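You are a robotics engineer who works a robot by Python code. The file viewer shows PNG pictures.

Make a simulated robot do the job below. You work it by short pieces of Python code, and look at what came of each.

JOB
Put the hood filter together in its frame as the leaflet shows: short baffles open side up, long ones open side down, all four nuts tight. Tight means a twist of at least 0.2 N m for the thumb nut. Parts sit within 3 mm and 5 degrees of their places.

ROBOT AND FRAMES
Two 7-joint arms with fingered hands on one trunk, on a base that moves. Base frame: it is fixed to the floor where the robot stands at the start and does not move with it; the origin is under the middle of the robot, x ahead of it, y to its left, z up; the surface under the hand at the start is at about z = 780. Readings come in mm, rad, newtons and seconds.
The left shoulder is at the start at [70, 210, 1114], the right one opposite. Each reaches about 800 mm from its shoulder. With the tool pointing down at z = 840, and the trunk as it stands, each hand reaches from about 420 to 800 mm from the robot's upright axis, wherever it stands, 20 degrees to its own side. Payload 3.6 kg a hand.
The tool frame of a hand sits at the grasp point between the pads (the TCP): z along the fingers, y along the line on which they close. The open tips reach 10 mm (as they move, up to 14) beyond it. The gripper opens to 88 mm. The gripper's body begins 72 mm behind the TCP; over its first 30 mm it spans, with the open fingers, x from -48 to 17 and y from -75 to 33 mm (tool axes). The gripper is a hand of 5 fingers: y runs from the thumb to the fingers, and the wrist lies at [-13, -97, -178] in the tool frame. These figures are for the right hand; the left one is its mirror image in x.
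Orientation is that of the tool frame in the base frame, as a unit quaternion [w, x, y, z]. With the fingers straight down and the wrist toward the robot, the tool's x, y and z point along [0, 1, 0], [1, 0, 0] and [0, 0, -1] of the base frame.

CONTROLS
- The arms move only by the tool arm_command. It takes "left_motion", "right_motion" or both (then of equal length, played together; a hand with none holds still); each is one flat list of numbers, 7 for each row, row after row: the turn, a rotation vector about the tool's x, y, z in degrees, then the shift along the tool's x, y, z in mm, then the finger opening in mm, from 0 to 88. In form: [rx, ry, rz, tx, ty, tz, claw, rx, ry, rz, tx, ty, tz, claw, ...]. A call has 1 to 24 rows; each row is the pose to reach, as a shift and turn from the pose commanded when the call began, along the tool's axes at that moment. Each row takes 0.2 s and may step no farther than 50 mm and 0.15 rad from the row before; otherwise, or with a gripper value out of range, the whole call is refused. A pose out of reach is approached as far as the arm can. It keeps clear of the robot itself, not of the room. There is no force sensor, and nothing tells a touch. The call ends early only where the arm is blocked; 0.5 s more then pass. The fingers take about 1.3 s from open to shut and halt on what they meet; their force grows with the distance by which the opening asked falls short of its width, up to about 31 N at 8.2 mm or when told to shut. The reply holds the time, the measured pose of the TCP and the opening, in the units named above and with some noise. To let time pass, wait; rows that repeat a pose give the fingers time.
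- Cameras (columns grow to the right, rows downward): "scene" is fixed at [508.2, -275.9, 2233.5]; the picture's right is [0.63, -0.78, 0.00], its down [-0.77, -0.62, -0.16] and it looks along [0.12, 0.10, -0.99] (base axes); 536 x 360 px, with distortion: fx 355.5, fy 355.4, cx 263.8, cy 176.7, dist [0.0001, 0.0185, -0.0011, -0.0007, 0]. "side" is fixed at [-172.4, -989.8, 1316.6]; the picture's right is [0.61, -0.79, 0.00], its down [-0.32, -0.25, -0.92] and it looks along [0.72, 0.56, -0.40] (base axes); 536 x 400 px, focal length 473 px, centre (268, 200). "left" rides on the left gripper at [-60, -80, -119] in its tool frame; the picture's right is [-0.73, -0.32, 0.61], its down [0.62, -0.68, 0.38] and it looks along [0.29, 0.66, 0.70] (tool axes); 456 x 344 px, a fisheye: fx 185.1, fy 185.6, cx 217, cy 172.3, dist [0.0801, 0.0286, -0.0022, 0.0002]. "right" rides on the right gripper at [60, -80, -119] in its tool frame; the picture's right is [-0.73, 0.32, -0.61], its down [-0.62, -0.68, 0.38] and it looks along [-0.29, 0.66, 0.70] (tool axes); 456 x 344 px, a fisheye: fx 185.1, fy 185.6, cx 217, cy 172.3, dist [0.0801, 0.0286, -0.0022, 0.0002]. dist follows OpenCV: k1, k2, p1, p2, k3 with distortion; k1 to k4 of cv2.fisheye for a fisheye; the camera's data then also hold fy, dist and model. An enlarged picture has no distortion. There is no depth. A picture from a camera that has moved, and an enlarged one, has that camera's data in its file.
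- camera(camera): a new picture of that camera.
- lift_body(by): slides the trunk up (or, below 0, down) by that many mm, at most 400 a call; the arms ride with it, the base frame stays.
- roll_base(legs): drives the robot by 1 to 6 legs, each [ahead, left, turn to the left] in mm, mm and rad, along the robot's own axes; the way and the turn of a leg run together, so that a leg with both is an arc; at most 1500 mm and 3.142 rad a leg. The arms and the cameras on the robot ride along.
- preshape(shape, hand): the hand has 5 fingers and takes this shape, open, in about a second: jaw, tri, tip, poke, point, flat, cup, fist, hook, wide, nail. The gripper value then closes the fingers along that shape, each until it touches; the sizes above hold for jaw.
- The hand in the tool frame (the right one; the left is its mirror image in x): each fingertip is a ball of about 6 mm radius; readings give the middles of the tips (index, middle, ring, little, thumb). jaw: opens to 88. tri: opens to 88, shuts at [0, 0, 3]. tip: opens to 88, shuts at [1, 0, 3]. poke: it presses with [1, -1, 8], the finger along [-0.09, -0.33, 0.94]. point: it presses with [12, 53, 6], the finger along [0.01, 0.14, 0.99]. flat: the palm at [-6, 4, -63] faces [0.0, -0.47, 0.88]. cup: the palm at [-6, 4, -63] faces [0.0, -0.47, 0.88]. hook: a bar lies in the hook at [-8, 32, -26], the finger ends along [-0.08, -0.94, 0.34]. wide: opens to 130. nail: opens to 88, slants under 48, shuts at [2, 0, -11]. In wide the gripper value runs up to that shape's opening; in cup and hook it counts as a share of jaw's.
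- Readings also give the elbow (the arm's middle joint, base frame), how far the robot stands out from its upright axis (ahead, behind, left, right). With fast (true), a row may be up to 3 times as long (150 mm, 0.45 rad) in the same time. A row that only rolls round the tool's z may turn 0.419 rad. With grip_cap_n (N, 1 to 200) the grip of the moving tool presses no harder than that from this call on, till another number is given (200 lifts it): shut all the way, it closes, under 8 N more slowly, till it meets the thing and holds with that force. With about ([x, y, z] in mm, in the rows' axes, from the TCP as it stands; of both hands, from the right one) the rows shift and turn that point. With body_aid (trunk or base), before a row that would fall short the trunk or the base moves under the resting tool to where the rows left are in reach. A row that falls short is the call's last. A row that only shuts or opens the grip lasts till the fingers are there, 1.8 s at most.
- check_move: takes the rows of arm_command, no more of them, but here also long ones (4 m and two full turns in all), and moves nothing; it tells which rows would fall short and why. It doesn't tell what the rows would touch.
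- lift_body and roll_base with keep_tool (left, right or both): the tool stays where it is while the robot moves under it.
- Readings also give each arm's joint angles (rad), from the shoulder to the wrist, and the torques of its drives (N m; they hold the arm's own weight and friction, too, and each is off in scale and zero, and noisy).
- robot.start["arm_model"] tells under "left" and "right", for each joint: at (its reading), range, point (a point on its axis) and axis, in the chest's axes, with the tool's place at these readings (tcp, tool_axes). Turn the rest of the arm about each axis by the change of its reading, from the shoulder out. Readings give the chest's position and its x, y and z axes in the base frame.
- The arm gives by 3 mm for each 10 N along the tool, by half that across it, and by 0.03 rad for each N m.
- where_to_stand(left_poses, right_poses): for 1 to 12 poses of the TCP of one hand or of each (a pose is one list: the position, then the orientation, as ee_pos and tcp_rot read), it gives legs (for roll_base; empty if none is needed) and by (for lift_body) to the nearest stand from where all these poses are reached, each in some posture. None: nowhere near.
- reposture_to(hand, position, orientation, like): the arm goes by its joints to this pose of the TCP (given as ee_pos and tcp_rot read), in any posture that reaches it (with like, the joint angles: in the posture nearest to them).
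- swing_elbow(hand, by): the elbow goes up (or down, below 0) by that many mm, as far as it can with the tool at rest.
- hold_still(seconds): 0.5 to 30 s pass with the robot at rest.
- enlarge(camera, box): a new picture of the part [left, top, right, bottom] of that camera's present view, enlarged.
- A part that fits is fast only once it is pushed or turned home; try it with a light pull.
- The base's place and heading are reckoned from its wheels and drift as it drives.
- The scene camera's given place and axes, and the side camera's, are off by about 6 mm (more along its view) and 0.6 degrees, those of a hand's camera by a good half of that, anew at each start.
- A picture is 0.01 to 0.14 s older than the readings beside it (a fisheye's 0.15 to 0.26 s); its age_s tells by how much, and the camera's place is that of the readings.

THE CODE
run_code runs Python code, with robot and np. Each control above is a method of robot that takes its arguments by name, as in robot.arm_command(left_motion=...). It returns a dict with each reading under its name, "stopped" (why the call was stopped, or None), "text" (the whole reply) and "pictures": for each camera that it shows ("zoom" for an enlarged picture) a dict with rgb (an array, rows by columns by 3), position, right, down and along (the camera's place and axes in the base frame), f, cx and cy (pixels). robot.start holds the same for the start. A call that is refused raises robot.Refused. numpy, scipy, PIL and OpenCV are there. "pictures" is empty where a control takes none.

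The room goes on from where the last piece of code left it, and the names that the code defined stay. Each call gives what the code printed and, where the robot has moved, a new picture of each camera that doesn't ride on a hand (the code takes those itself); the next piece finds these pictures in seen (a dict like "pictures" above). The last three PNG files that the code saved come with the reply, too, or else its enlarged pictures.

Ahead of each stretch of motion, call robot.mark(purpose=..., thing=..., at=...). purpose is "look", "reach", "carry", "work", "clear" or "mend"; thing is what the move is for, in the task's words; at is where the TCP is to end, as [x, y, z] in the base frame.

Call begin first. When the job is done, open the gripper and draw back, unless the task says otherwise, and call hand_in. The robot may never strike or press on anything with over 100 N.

Request:
begin()

```text
The code runs in /workdir/runs/start0.
t: 0.0
left_ee_pos: [550.5, 138.2, 1045.5]
left_tcp_rot: [-0.001, 0.706, 0.708, -0.002]
left_gripper_width: 87.8
left_shape: jaw
left_fingertips: [[-4.9, 48.9, 1.4], [8.5, 50.5, 3.1], [22.8, 50.0, 0.7], [36.9, 48.8, -15.9], [-0.6, -50.5, 1.2]]
left_joint angles: [1.854, 0.754, -1.573, 1.869, 1.239, -1.412, 1.143]
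left_joint torques: [12.4, -1.52, 5.72, -0.71, -0.42, 0.24, 0.04]
left_elbow: [302.8, 398.0, 1181.2]
right_ee_pos: [417.3, -291.2, 1071.7]
right_tcp_rot: [-0.001, 0.708, 0.707, 0.0]
right_gripper_width: 87.6
right_shape: jaw
right_fingertips: [[5.0, 48.4, 2.9], [-8.9, 50.7, 3.2], [-23.2, 49.9, -0.2], [-35.7, 48.0, -16.1], [0.4, -50.7, 0.8]]
right_joint angles: [0.126, 2.135, 0.141, 2.299, 1.679, -0.929, 0.883]
right_joint torques: [4.87, 7.59, 4.81, -2.93, -0.3, 0.36, 0.01]
right_elbow: [77.2, -467.4, 1286.1]
trunk travel left (down, up): [-650.0, 290.0]
robot x, y, heading: [1.3, 3.6, -0.001]
stands out: [616.0, 267.0, 461.0, 547.0]
chest position: [2.9, -0.7, 1113.6]
chest axes: [[1.0, 0.0, -0.0022], [0.0, 1.0, 0.0005], [0.0022, -0.0005, 1.0]]
at 0 s; pictures: scene, side
```

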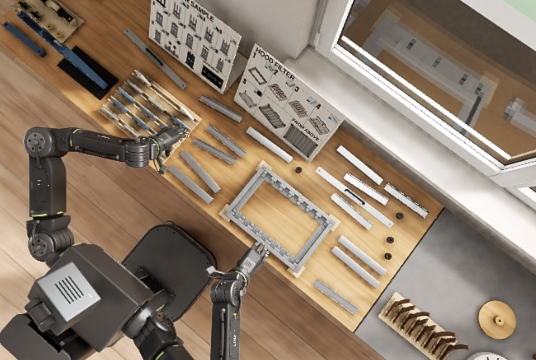

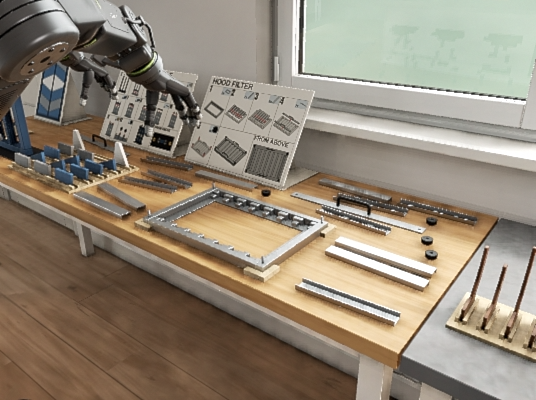

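```python
from PIL import Image
import cv2, json
print(robot.start.keys())
print(json.dumps(robot.start['arm_model'])[:3000])
def save(p,name,s=1):
    im=Image.fromarray(p['rgb'] if isinstance(p,dict) else p)
    if s!=1: im=im.resize((int(im.width*s),int(im.height*s)),Image.LANCZOS)
    im.save(name)
r=robot.enlarge(camera='side',box=[180,70,320,190]); print(r['pictures']['zoom']['rgb'].shape, {k:v for k,v in r['pictures']['zoom'].items() if k!='rgb'})
save(r['pictures']['zoom'],'a.png')
r=robot.enlarge(camera='scene',box=[225,40,350,165])
save(r['pictures']['zoom'],'b.png')
print(r['text'])
```

```text
dict_keys(['stopped', 'text', 't', 'left_ee_pos', 'left_tcp_rot', 'left_gripper_width', 'left_shape', 'left_fingertips', 'left_joint angles', 'left_joint torques', 'left_elbow', 'right_ee_pos', 'right_tcp_rot', 'right_gripper_width', 'right_shape', 'right_fingertips', 'right_joint angles', 'right_joint torques', 'right_elbow', 'trunk travel left (down, up)', 'robot x, y, heading', 'stands out', 'chest position', 'chest axes', 'pictures', 'arm_model'])
{"left": {"at": [1.85302, 0.75328, -1.57307, 1.86925, 1.23971, -1.41215, 1.14371], "range": [[-1.15192, 2.96706], [-0.40143, 2.56563], [-2.56563, 2.56563], [0.03491, 2.51327], [-2.86234, 2.86234], [-1.41372, 1.41372], [-3.00197, 3.00197]], "point": [[67.5, 142.9, 0.2], [67.5, 210.8, 0.2], [131.9, 273.8, 19.0], [301.4, 399.5, 68.4], [365.9, 328.6, 87.1], [449.5, 150.7, 111.2], [482.7, 150.7, 67.3]], "axis": [[0.0, -1.0, 0.0005], [-0.2806, 0.0005, 0.9598], [-0.7001, -0.6842, -0.2043], [0.2791, 0.0012, -0.9603], [-0.4223, 0.8983, -0.1217], [-0.7248, -0.4152, -0.5498], [-0.6042, -0.0002, 0.7968]], "slides": [false, false, false, false, false, false, false], "tcp": [546.9, 138.1, -66.4], "tool_axes": [[-0.001, 1.0, -0.0005], [1.0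, 0.001, 0.003], [0.0031, -0.0005, -1.0]]}, "right": {"at": [0.12514, 2.13384, 0.14085, 2.29842, 1.67848, -0.92782, 0.88279], "range": [[-1.15192, 2.96706], [-0.40143, 2.56563], [-2.56563, 2.56563], [0.03491, 2.51327], [-2.86234, 2.86234], [-1.41372, 1.41372], [-3.00197, 3.00197]], "point": [[67.5, -141.8, 0.4], [67.5, -209.7, 0.4], [61.3, -287.5, 49.2], [74.8, -466.9, 170.0], [163.6, -426.2, 170.4], [315.5, -303.8, 136.6], [348.8, -303.8, 92.8]], "axis": [[0.0, -1.0, 0.0005], [-0.9919, -0.0001, -0.127], [-0.0678, -0.8453, 0.5299], [-0.2456, 0.5289, 0.8124], [0.7672, 0.6183, -0.1706], [0.6155, -0.6348, 0.4671], [0.6045, -0.0002, -0.7966]], "slides": [false, false, false, false, false, false, false], "tcp": [413.0, -291.2, -40.9], "tool_axes": [[-0.0001, 1.0, -0.0003], [1.0, 0.0001, 0.0033], [0.0033, -0.0003, -1.0]]}}
(400, 536, 3) {'position': array([-172.4, -989.8, 1316.6]), 'right': array([ 0.6137, -0.7895,  0.    ]), 'down': array([-0.3181, -0.2473, -0.9152]), 'along': array([ 0.7226,  0.5617, -0.4029]), 'f': 1576.8, 'cx': 328.0, 'cy': 433.3, 'age_s': 0.113}
2.86 times; it has an f, cx and cy of its own
at 0 s; pictures: a.png, b.png
```

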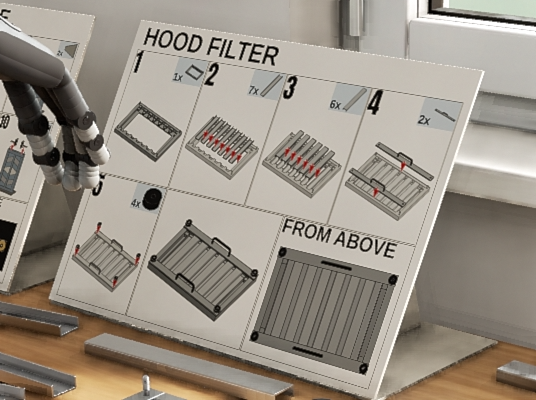

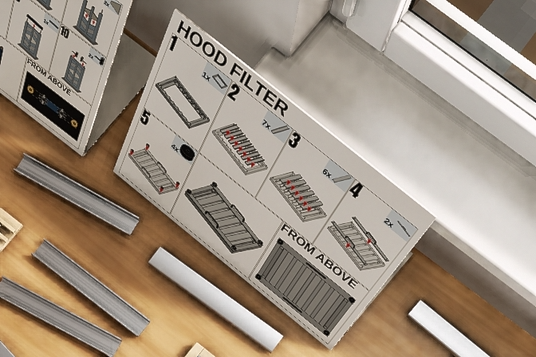

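```python
def zoom(cam,box,name=None,s=1):
    r=robot.enlarge(camera=cam,box=[int(b) for b in box]); p=r['pictures']['zoom']
    if name: save(p,name,s)
    return p
p=zoom('side',[195,80,265,132],'a.png',2)
p=zoom('side',[245,85,315,140],'b.png',2)
p=zoom('side',[210,128,300,190],'c.png',2)
```

```text
at 0 s; pictures: a.png, b.png, c.png
```

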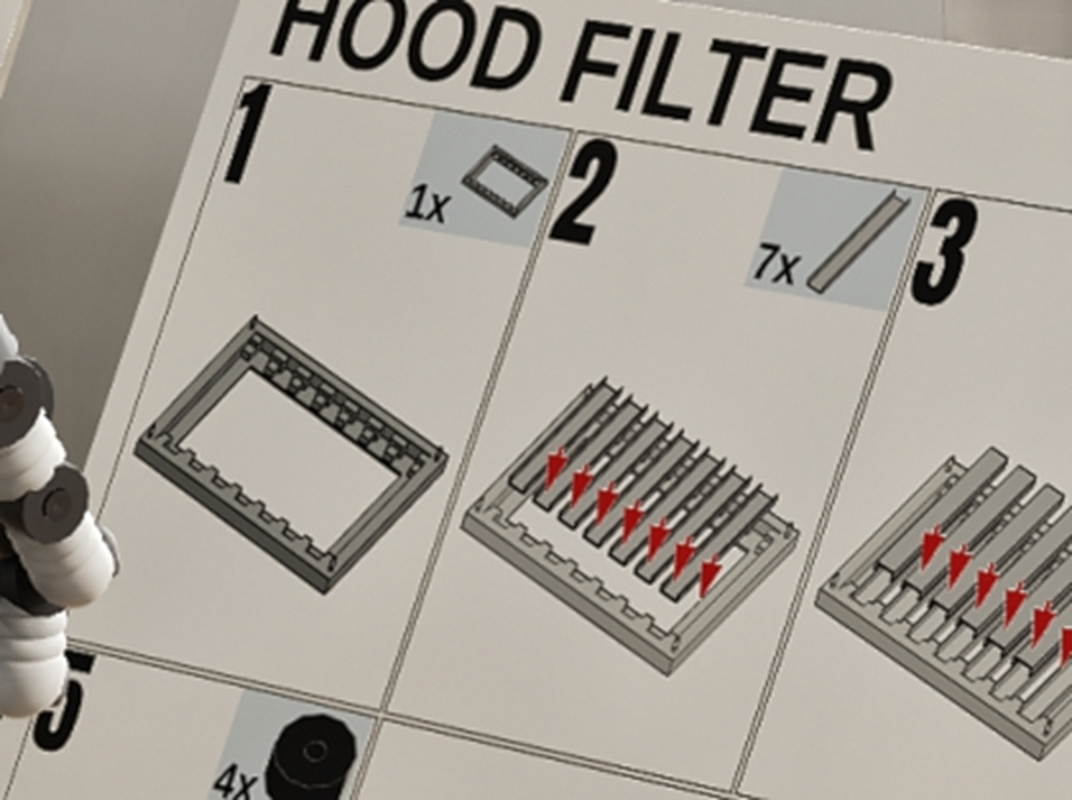

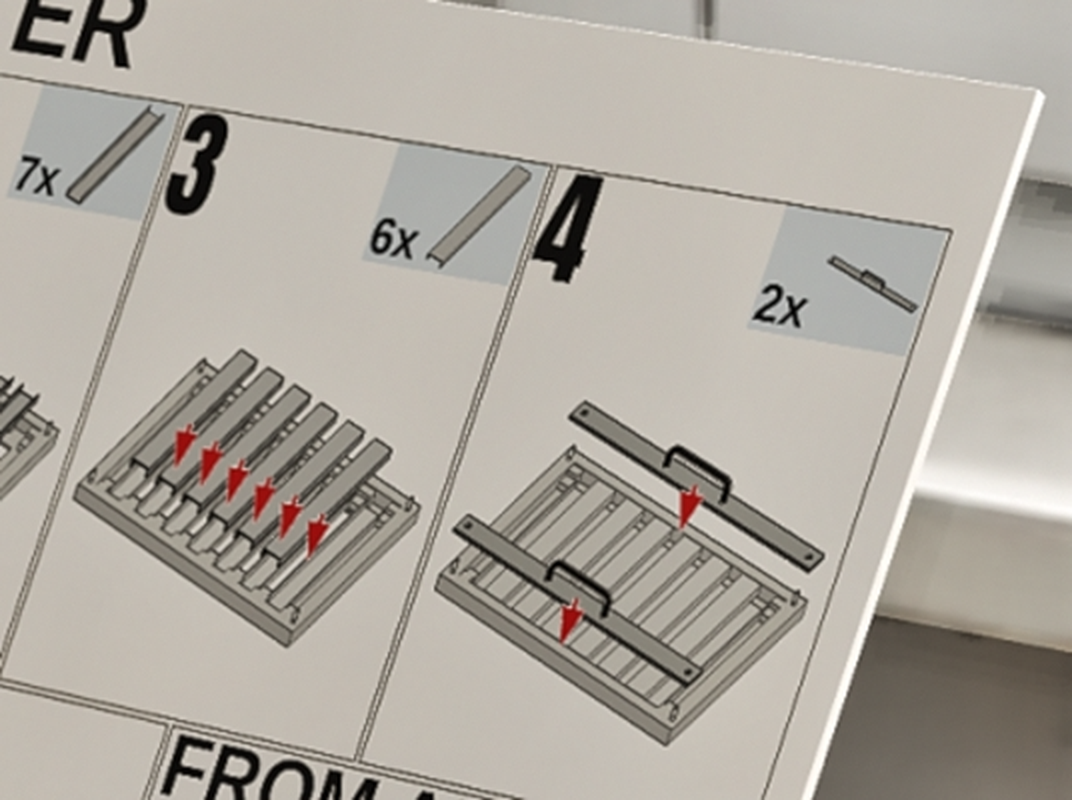

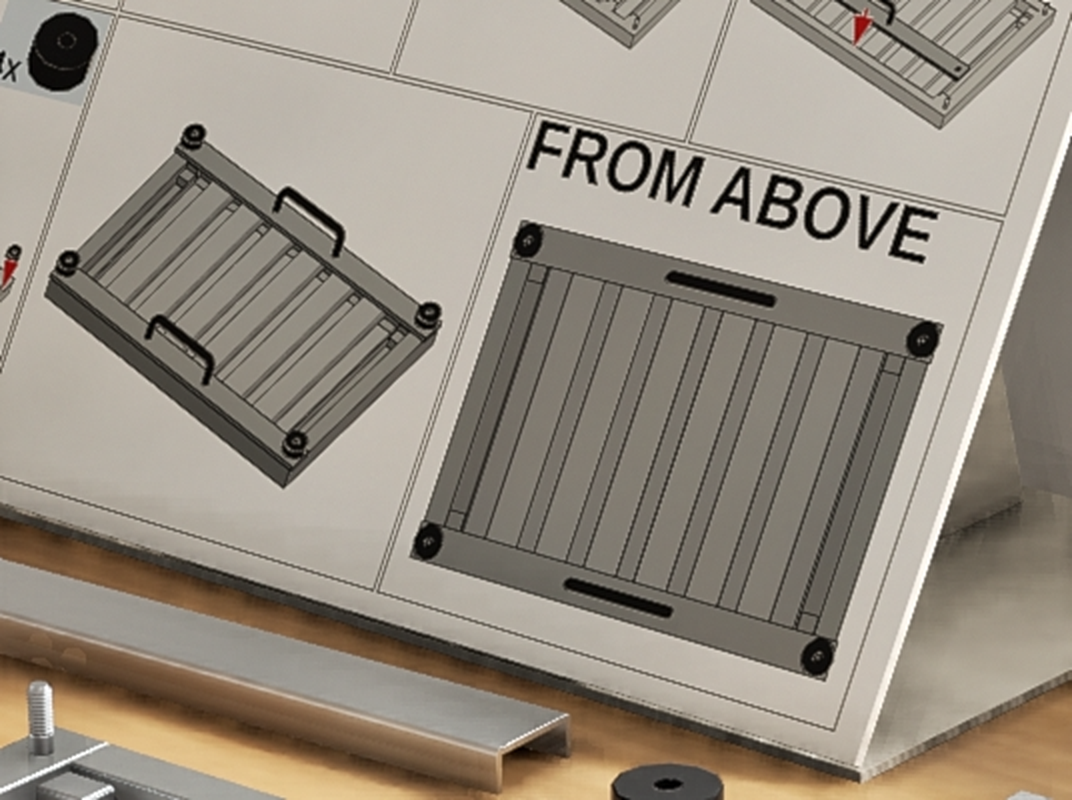

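```python
p=zoom('scene',[205,150,350,290],'a.png',2)
p=zoom('scene',[300,130,445,325],'b.png',2)
p=zoom('scene',[110,20,310,215],'c.png',2)
```

```text
at 0 s; pictures: a.png, b.png, c.png
```

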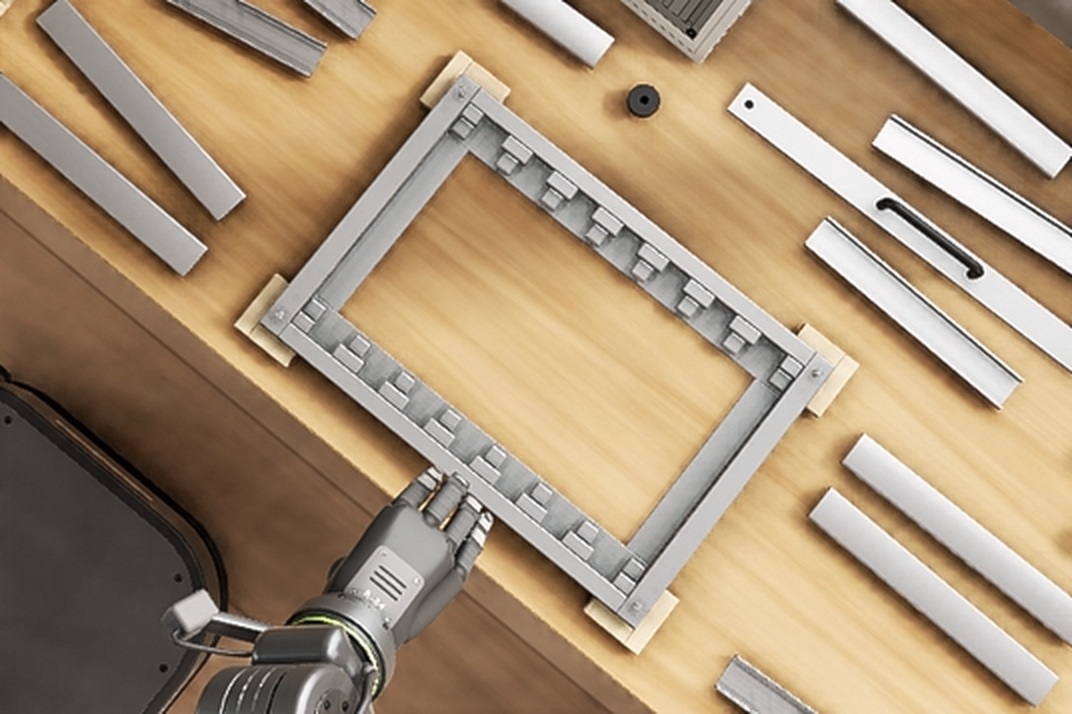

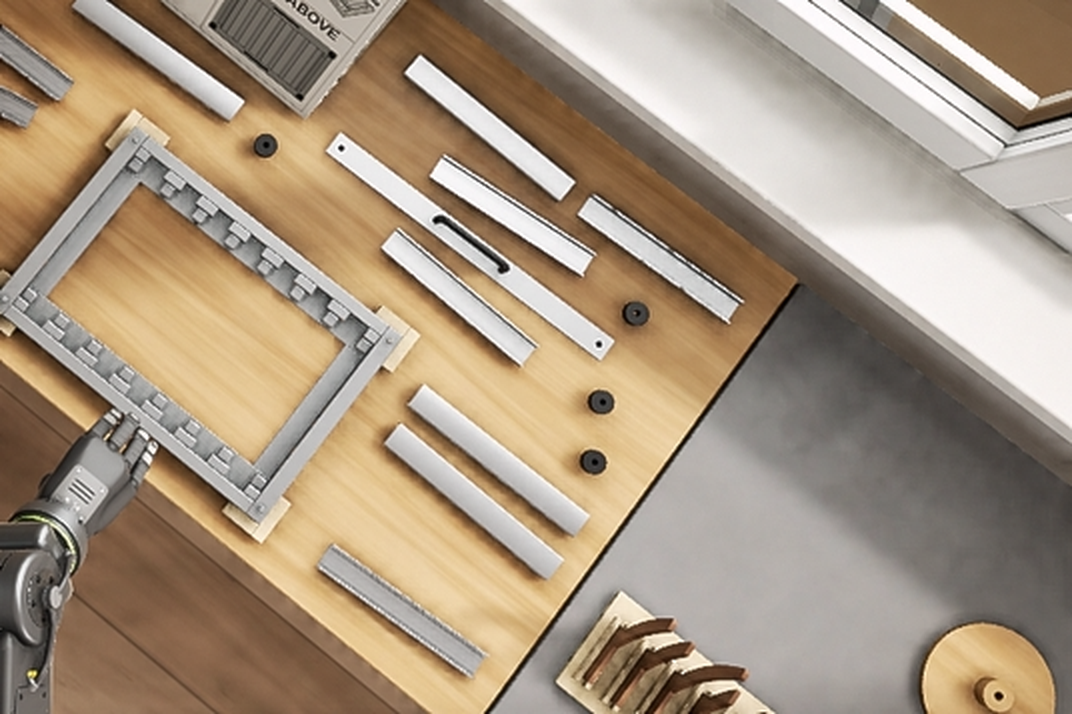

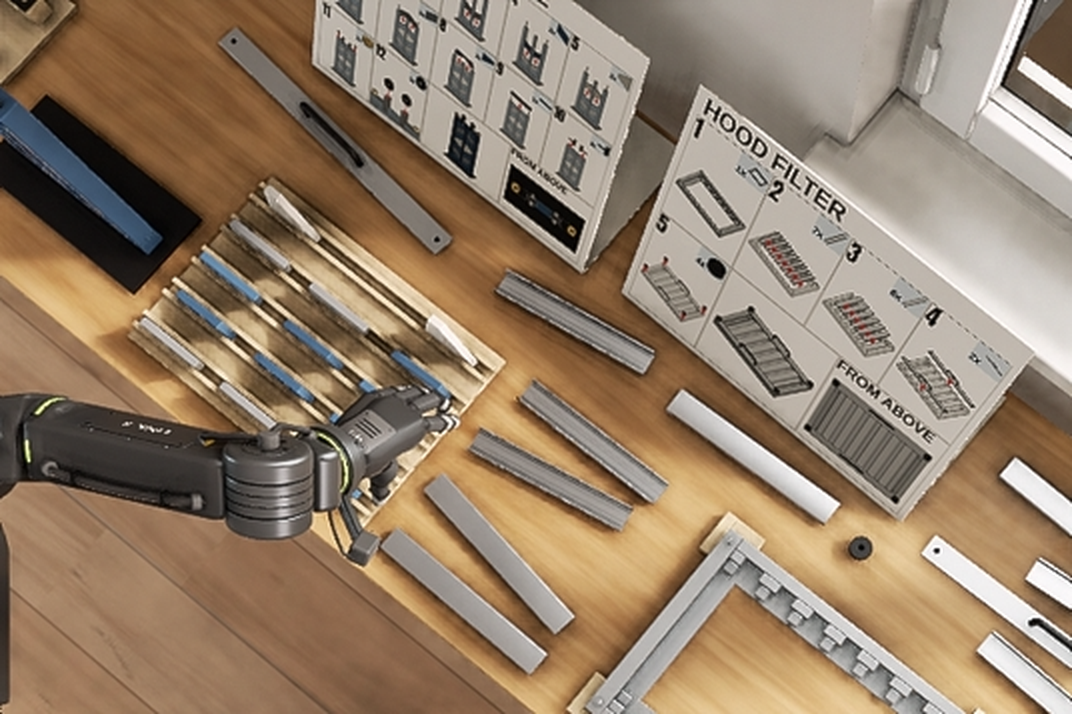

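```python
def proj(p,P):
    P=np.asarray(P,float); d=P-p['position']
    x=d@p['right'];y=d@p['down'];z=d@p['along']
    m=p.get('model',None)
    if m is not None and 'fish' in str(m):
        r=np.hypot(x,y); th=np.arctan2(r,z); k=p['dist']
        td=th*(1+k[0]*th**2+k[1]*th**4+k[2]*th**6+k[3]*th**8)
        s=td/np.maximum(r,1e-9)
        return np.stack([p['f']*x*s+p['cx'],p.get('fy',p['f'])*y*s+p['cy']],-1)
    a=x/z;b=y/z
    if p.get('dist') is not None:
        k1,k2,p1,p2,k3=p['dist']; r2=a*a+b*b; q=1+k1*r2+k2*r2**2+k3*r2**3
        a,b=a*q+2*p1*a*b+p2*(r2+2*a*a), b*q+p1*(r2+2*b*b)+2*p2*a*b
    return np.stack([p['f']*a+p['cx'],p.get('fy',p['f'])*b+p['cy']],-1)
S0=robot.start['pictures']
for k in S0: print(k,{a:b for a,b in S0[k].items() if a!='rgb'})
tiles=[]
for top in range(0,360,50):
    for left in range(90,470,75):
        b=[left,min(top,300),left+89,min(top,300)+60]
        tiles.append(zoom('scene',b))
print(len(tiles),{a:b for a,b in tiles[0].items() if a!='rgb'},tiles[0]['rgb'].shape)
```

```text
scene {'position': array([ 508.2, -275.9, 2233.5]), 'right': array([ 0.6316, -0.7753,  0.    ]), 'down': array([-0.7659, -0.624 , -0.1552]), 'along': array([ 0.1203,  0.098 , -0.9879]), 'f': 355.5, 'cx': 263.8, 'cy': 176.7, 'fy': 355.4, 'dist': array([ 0.0001,  0.0185, -0.0011, -0.0007,  0.    ]), 'model': 'radial', 'age_s': 0.111}
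right {'position': array([ 338.7, -231. , 1188.4]), 'right': array([ 0.3238, -0.7257,  0.6071]), 'down': array([-0.682 , -0.6238, -0.3817]), 'along': array([ 0.6557, -0.2904, -0.6969]), 'f': 185.1, 'cx': 217.0, 'cy': 172.3, 'fy': 185.6, 'dist': array([ 0.0801,  0.0286, -0.0022,  0.0002]), 'model': 'fisheye', 'age_s': 0.183}
left {'position': array([ 471.7,   78.1, 1165.5]), 'right': array([-0.3228, -0.727 , -0.606 ]), 'down': array([-0.6822,  0.6226, -0.3834]), 'along': array([ 0.656 ,  0.2897, -0.6969]), 'f': 185.1, 'cx': 217.0, 'cy': 172.3, 'fy': 185.6, 'dist': array([ 0.0801,  0.0286, -0.0022,  0.0002]), 'model': 'fisheye', 'age_s': 0.203}
side {'position': array([-172.4, -989.8, 1316.6]), 'right': array([ 0.6137, -0.7895,  0.    ]), 'down': array([-0.3181, -0.2473, -0.9152]), 'along': array([ 0.7226,  0.5617, -0.4029]), 'f': 473.0, 'cx': 268.0, 'cy': 200.0, 'age_s': 0.113}
Traceback (most recent call last):
  File "code4", line 22, in <module>
    tiles.append(zoom('scene',b))
                 ~~~~^^^^^^^^^^^
  File "code2", line 2, in zoom
    r=robot.enlarge(camera=cam,box=[int(b) for b in box]); p=r['pictures']['zoom']
Refused: 554 is not a number from 0 to 536
at 0 s; pictures: 012_zoom.png, 013_zoom.png, 014_zoom.png
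```

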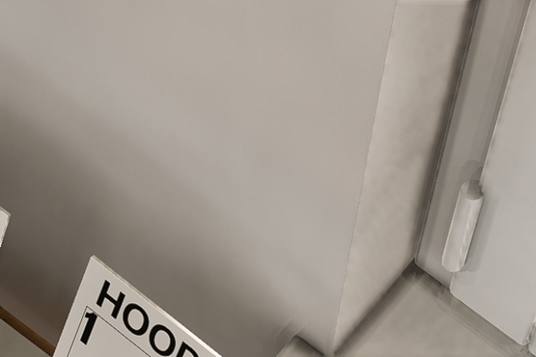

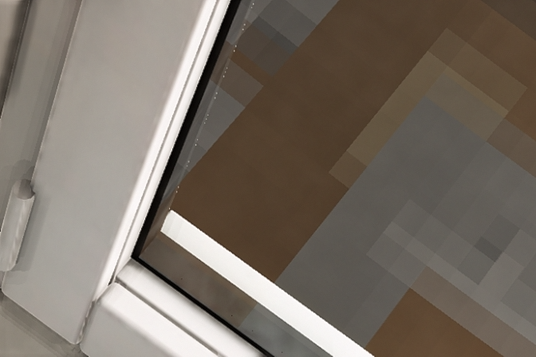

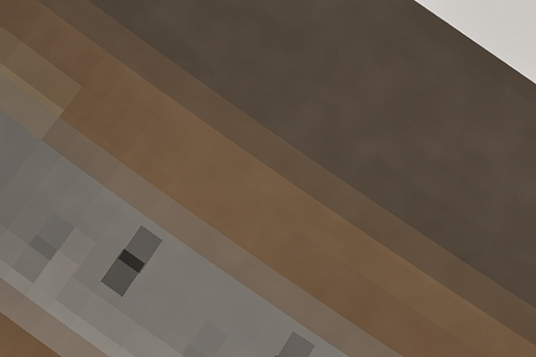

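```python
def get_tiles(cam,l0,t0,l1,t1,w=89,h=60):
    T=[]
    nx=max(1,int(np.ceil((l1-l0-w)/(w*0.85)))+1); ny=max(1,int(np.ceil((t1-t0-h)/(h*0.85)))+1)
    for top in np.linspace(t0,max(t0,t1-h),ny):
        for left in np.linspace(l0,max(l0,l1-w),nx):
            T.append(zoom(cam,[left,top,int(left)+w,int(top)+h]))
    return T
def ortho(T,x0,x1,y0,y1,z,s=2,grid=50,name=None):
    # image: up = +x, left = +y ; s px per mm
    xs=x1-(np.arange(int((x1-x0)*s))+0.5)/s; ys=y1-(np.arange(int((y1-y0)*s))+0.5)/s
    X,Y=np.meshgrid(xs,ys,indexing='ij'); P=np.stack([X,Y,np.full_like(X,z)],-1)
    out=np.zeros(X.shape+(3,),np.uint8); best=np.full(X.shape,-1.0)
    if isinstance(T,dict): T=[T]
    for p in T:
        uv=proj(p,P).astype(np.float32); H,W=p['rgb'].shape[:2]
        m=np.minimum(np.minimum(uv[...,0],W-1-uv[...,0]),np.minimum(uv[...,1],H-1-uv[...,1]))
        m[((P-p['position'])@p['along'])<=0]=-5
        sel=(m>best)&(m>0)
        if not sel.any(): continue
        im=cv2.remap(p['rgb'],uv[...,0]+OFF,uv[...,1]+OFF,cv2.INTER_CUBIC)
        out[sel]=im[sel]; best[sel]=m[sel]
    if grid:
        for x in np.arange(np.ceil(x0/grid)*grid,x1,grid):
            v=int(round((x1-x)*s-0.5)); cv2.line(out,(0,v),(12,v),(255,0,0),1); cv2.putText(out,str(int(x)),(14,v+4),0,0.4,(255,0,0),1)
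            for y in np.arange(np.ceil(y0/grid)*grid,y1,grid):
                u=int(round((y1-y)*s-0.5)); cv2.drawMarker(out,(u,v),(0,90,255),0,5,1)
        for y in np.arange(np.ceil(y0/grid)*grid,y1,grid):
            u=int(round((y1-y)*s-0.5)); cv2.line(out,(u,0),(u,12),(255,0,0),1); cv2.putText(out,str(int(y)),(u-14,24),0,0.4,(255,0,0),1)
    if name: Image.fromarray(out).save(name)
    return out
OFF=0.0
T0=get_tiles('scene',100,10,450,335)
print(len(T0),{a:b for a,b in T0[0].items() if a!='rgb'},T0[0]['rgb'].shape)
ortho(T0,350,1100,-950,750,790,s=0.9,grid=100,name='a.png');
save(S0['right'],'b.png',2);save(S0['left'],'c.png',2)
```

```text
35 {'position': array([ 508.2, -275.9, 2233.5]), 'right': array([ 0.6316, -0.7753,  0.    ]), 'down': array([-0.7659, -0.624 , -0.1552]), 'along': array([ 0.1203,  0.098 , -0.9879]), 'f': 2120.1, 'cx': 976.9, 'cy': 990.9, 'age_s': 0.111} (357, 536, 3)
at 0 s; pictures: a.png, b.png, c.png
```

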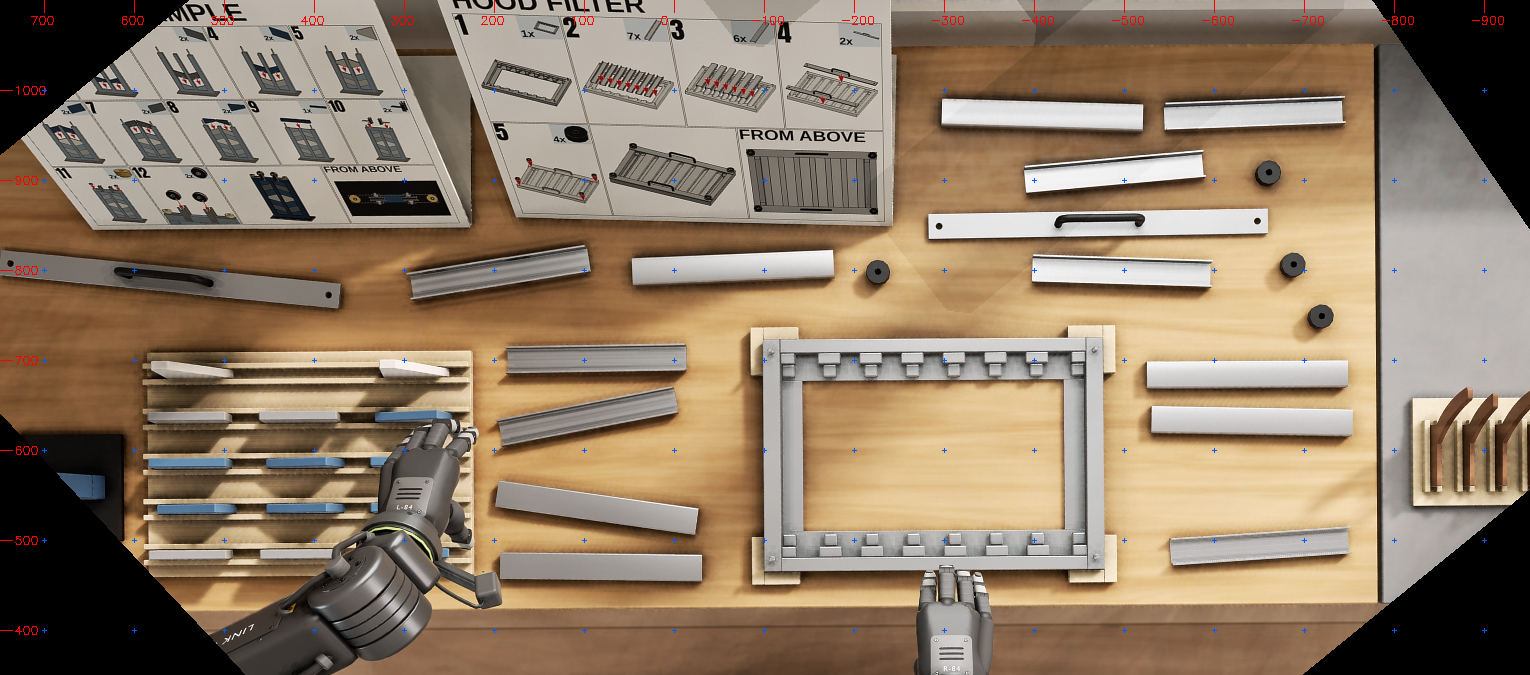

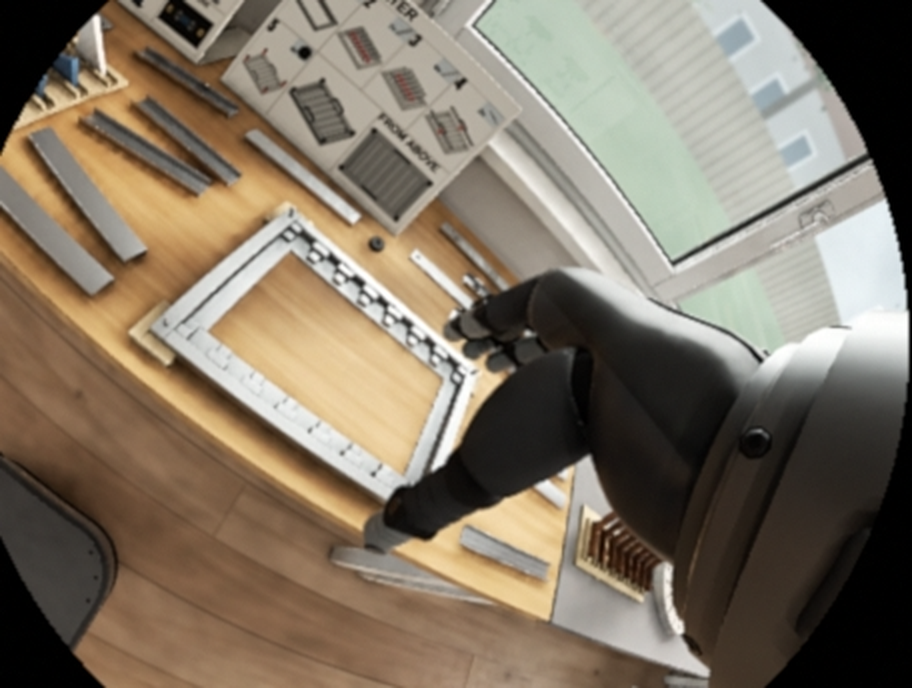

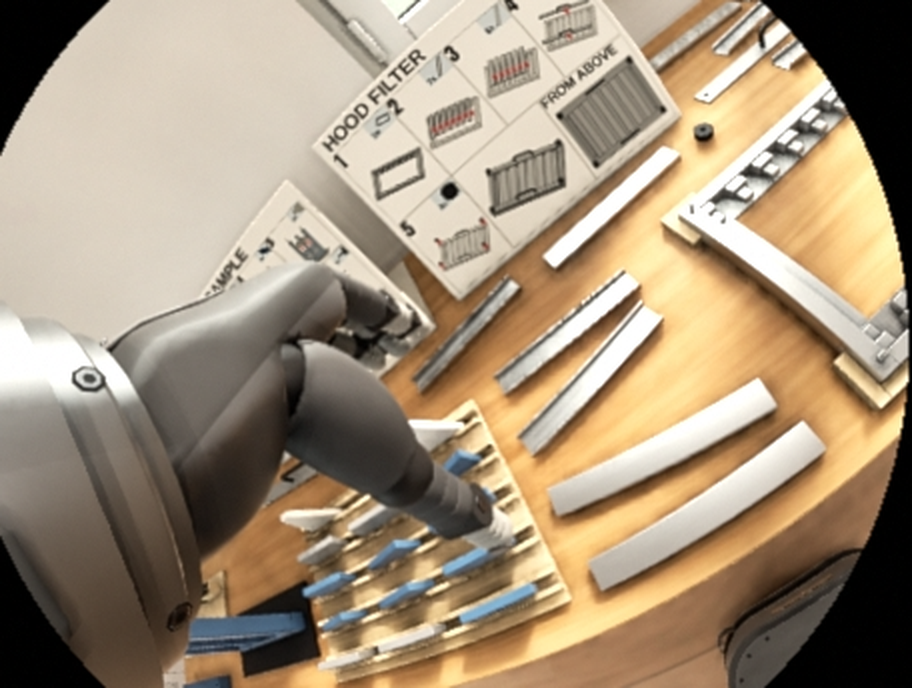

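```python
ortho(T0,440,760,-510,-70,800,s=3.2,grid=20,name='a.png');
p=zoom('side',[205,180,295,235],'b.png',2.4)
p=zoom('side',[130,195,220,260],'c.png',2.4)
```

```text
at 0 s; pictures: a.png, b.png, c.png
```

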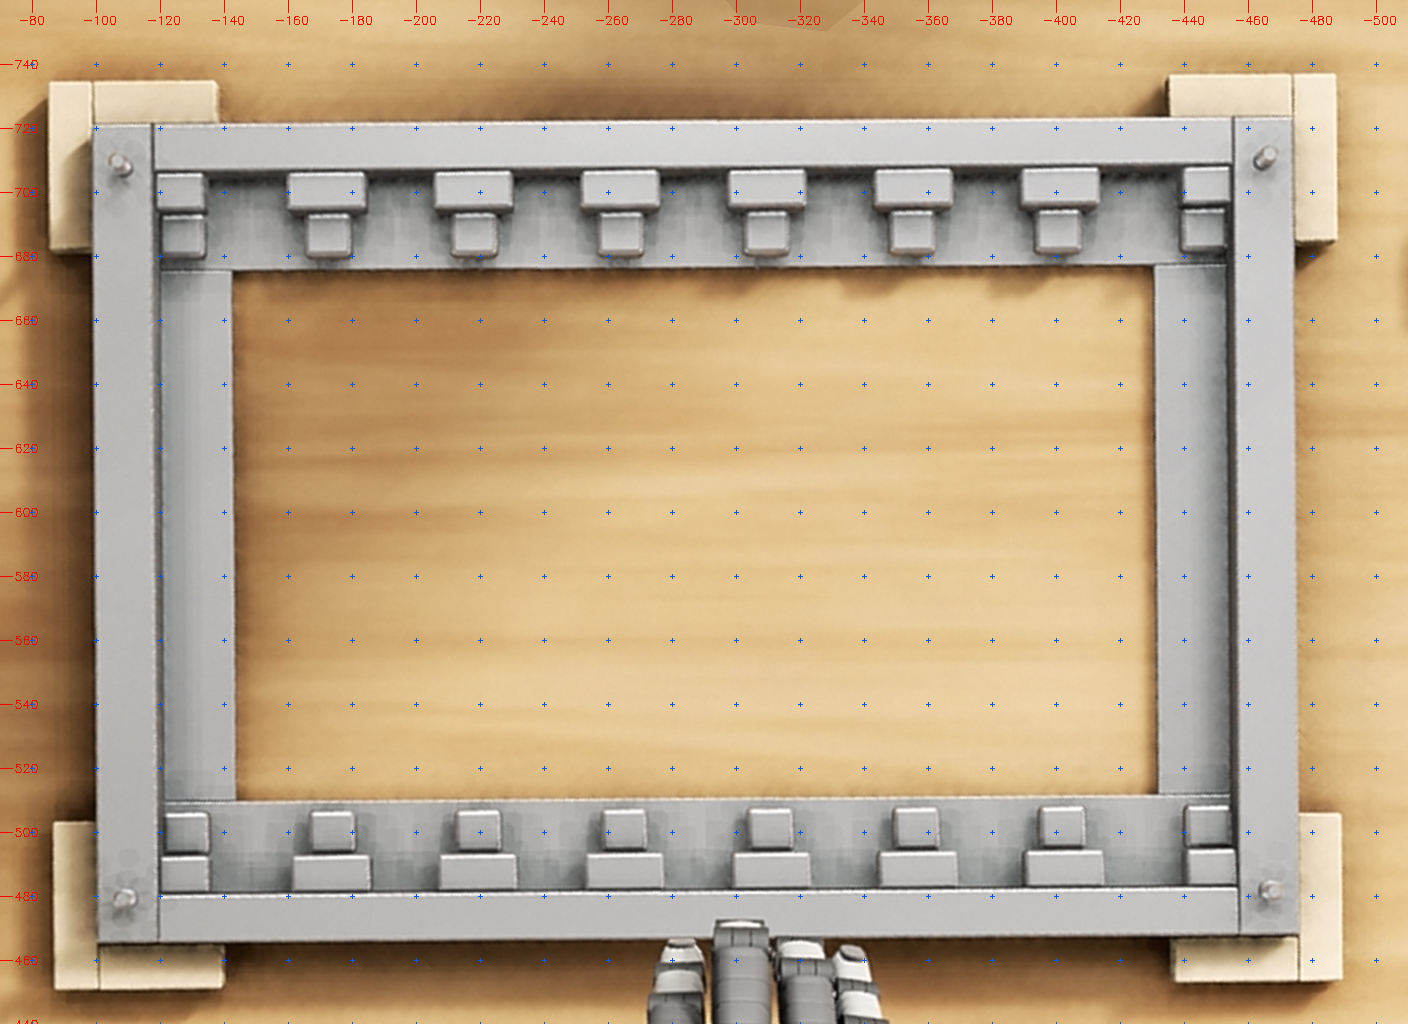

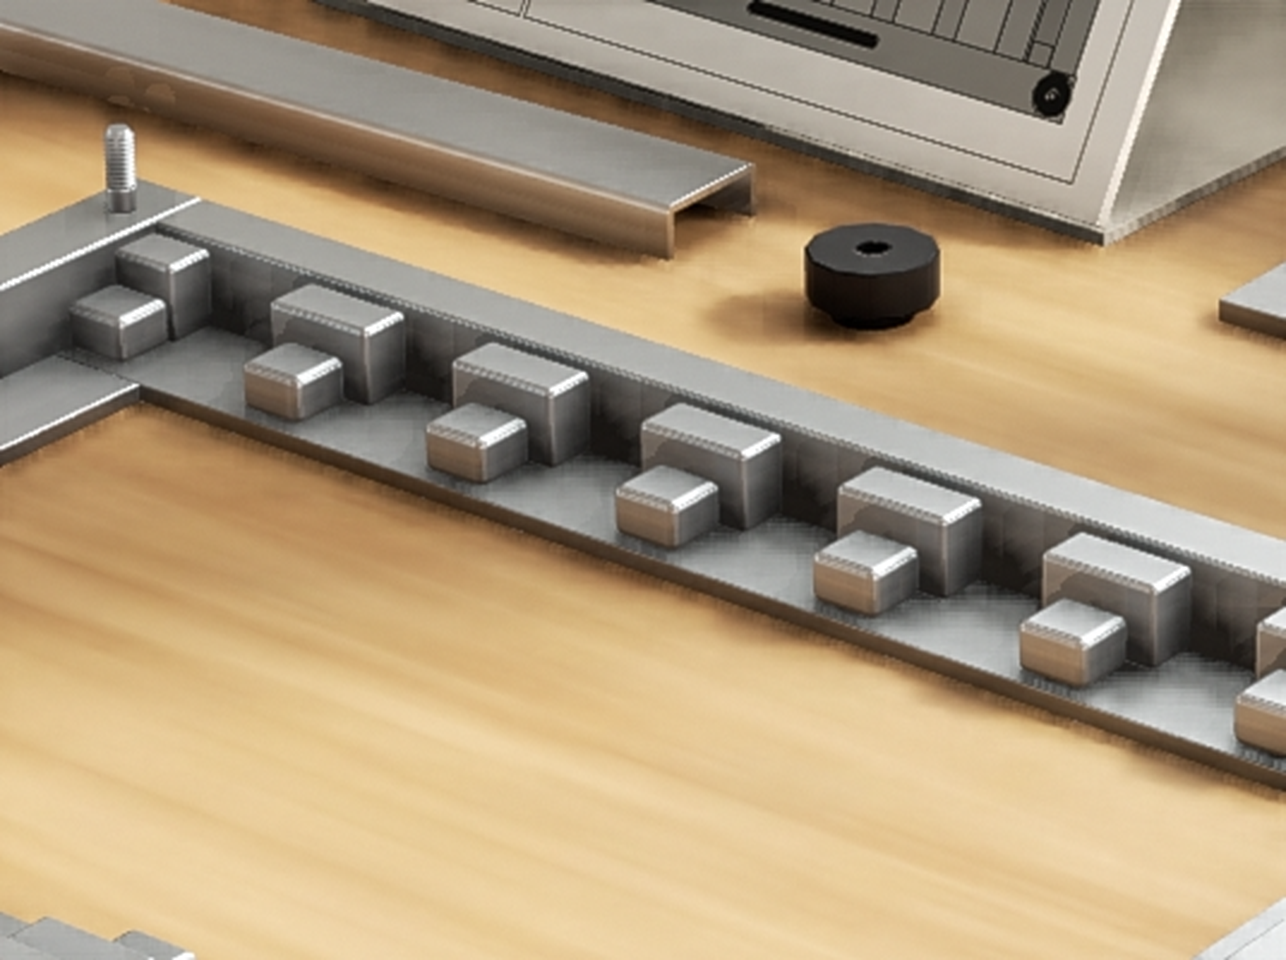

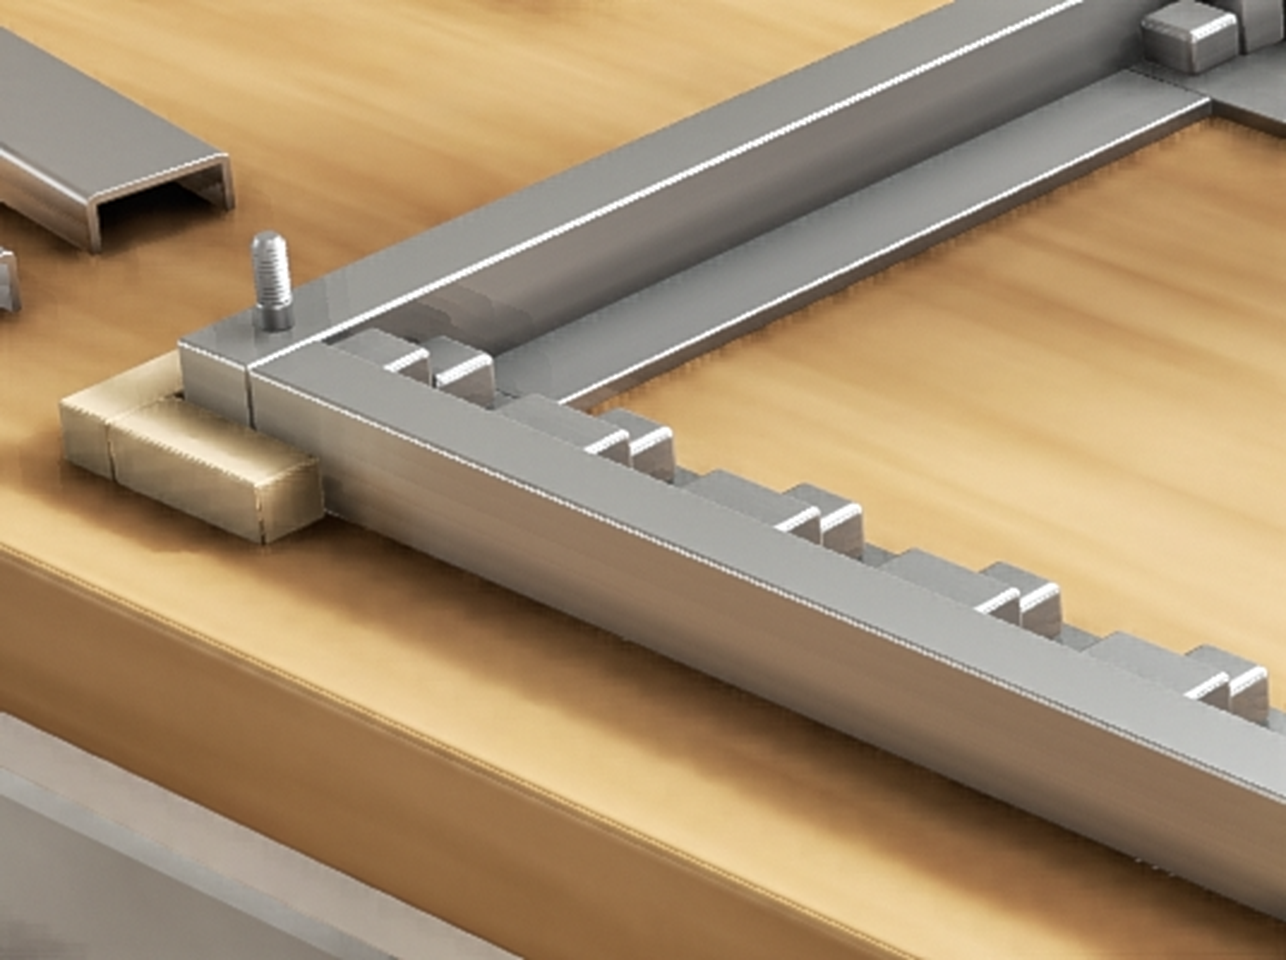

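```python
p=zoom('side',[0,150,420,400],'a.png',2.2)
p=zoom('scene',[0,120,300,360],'b.png',2.2)
p=zoom('side',[290,170,500,330],'c.png',2.4)
```

```text
at 0 s; pictures: a.png, b.png, c.png
```

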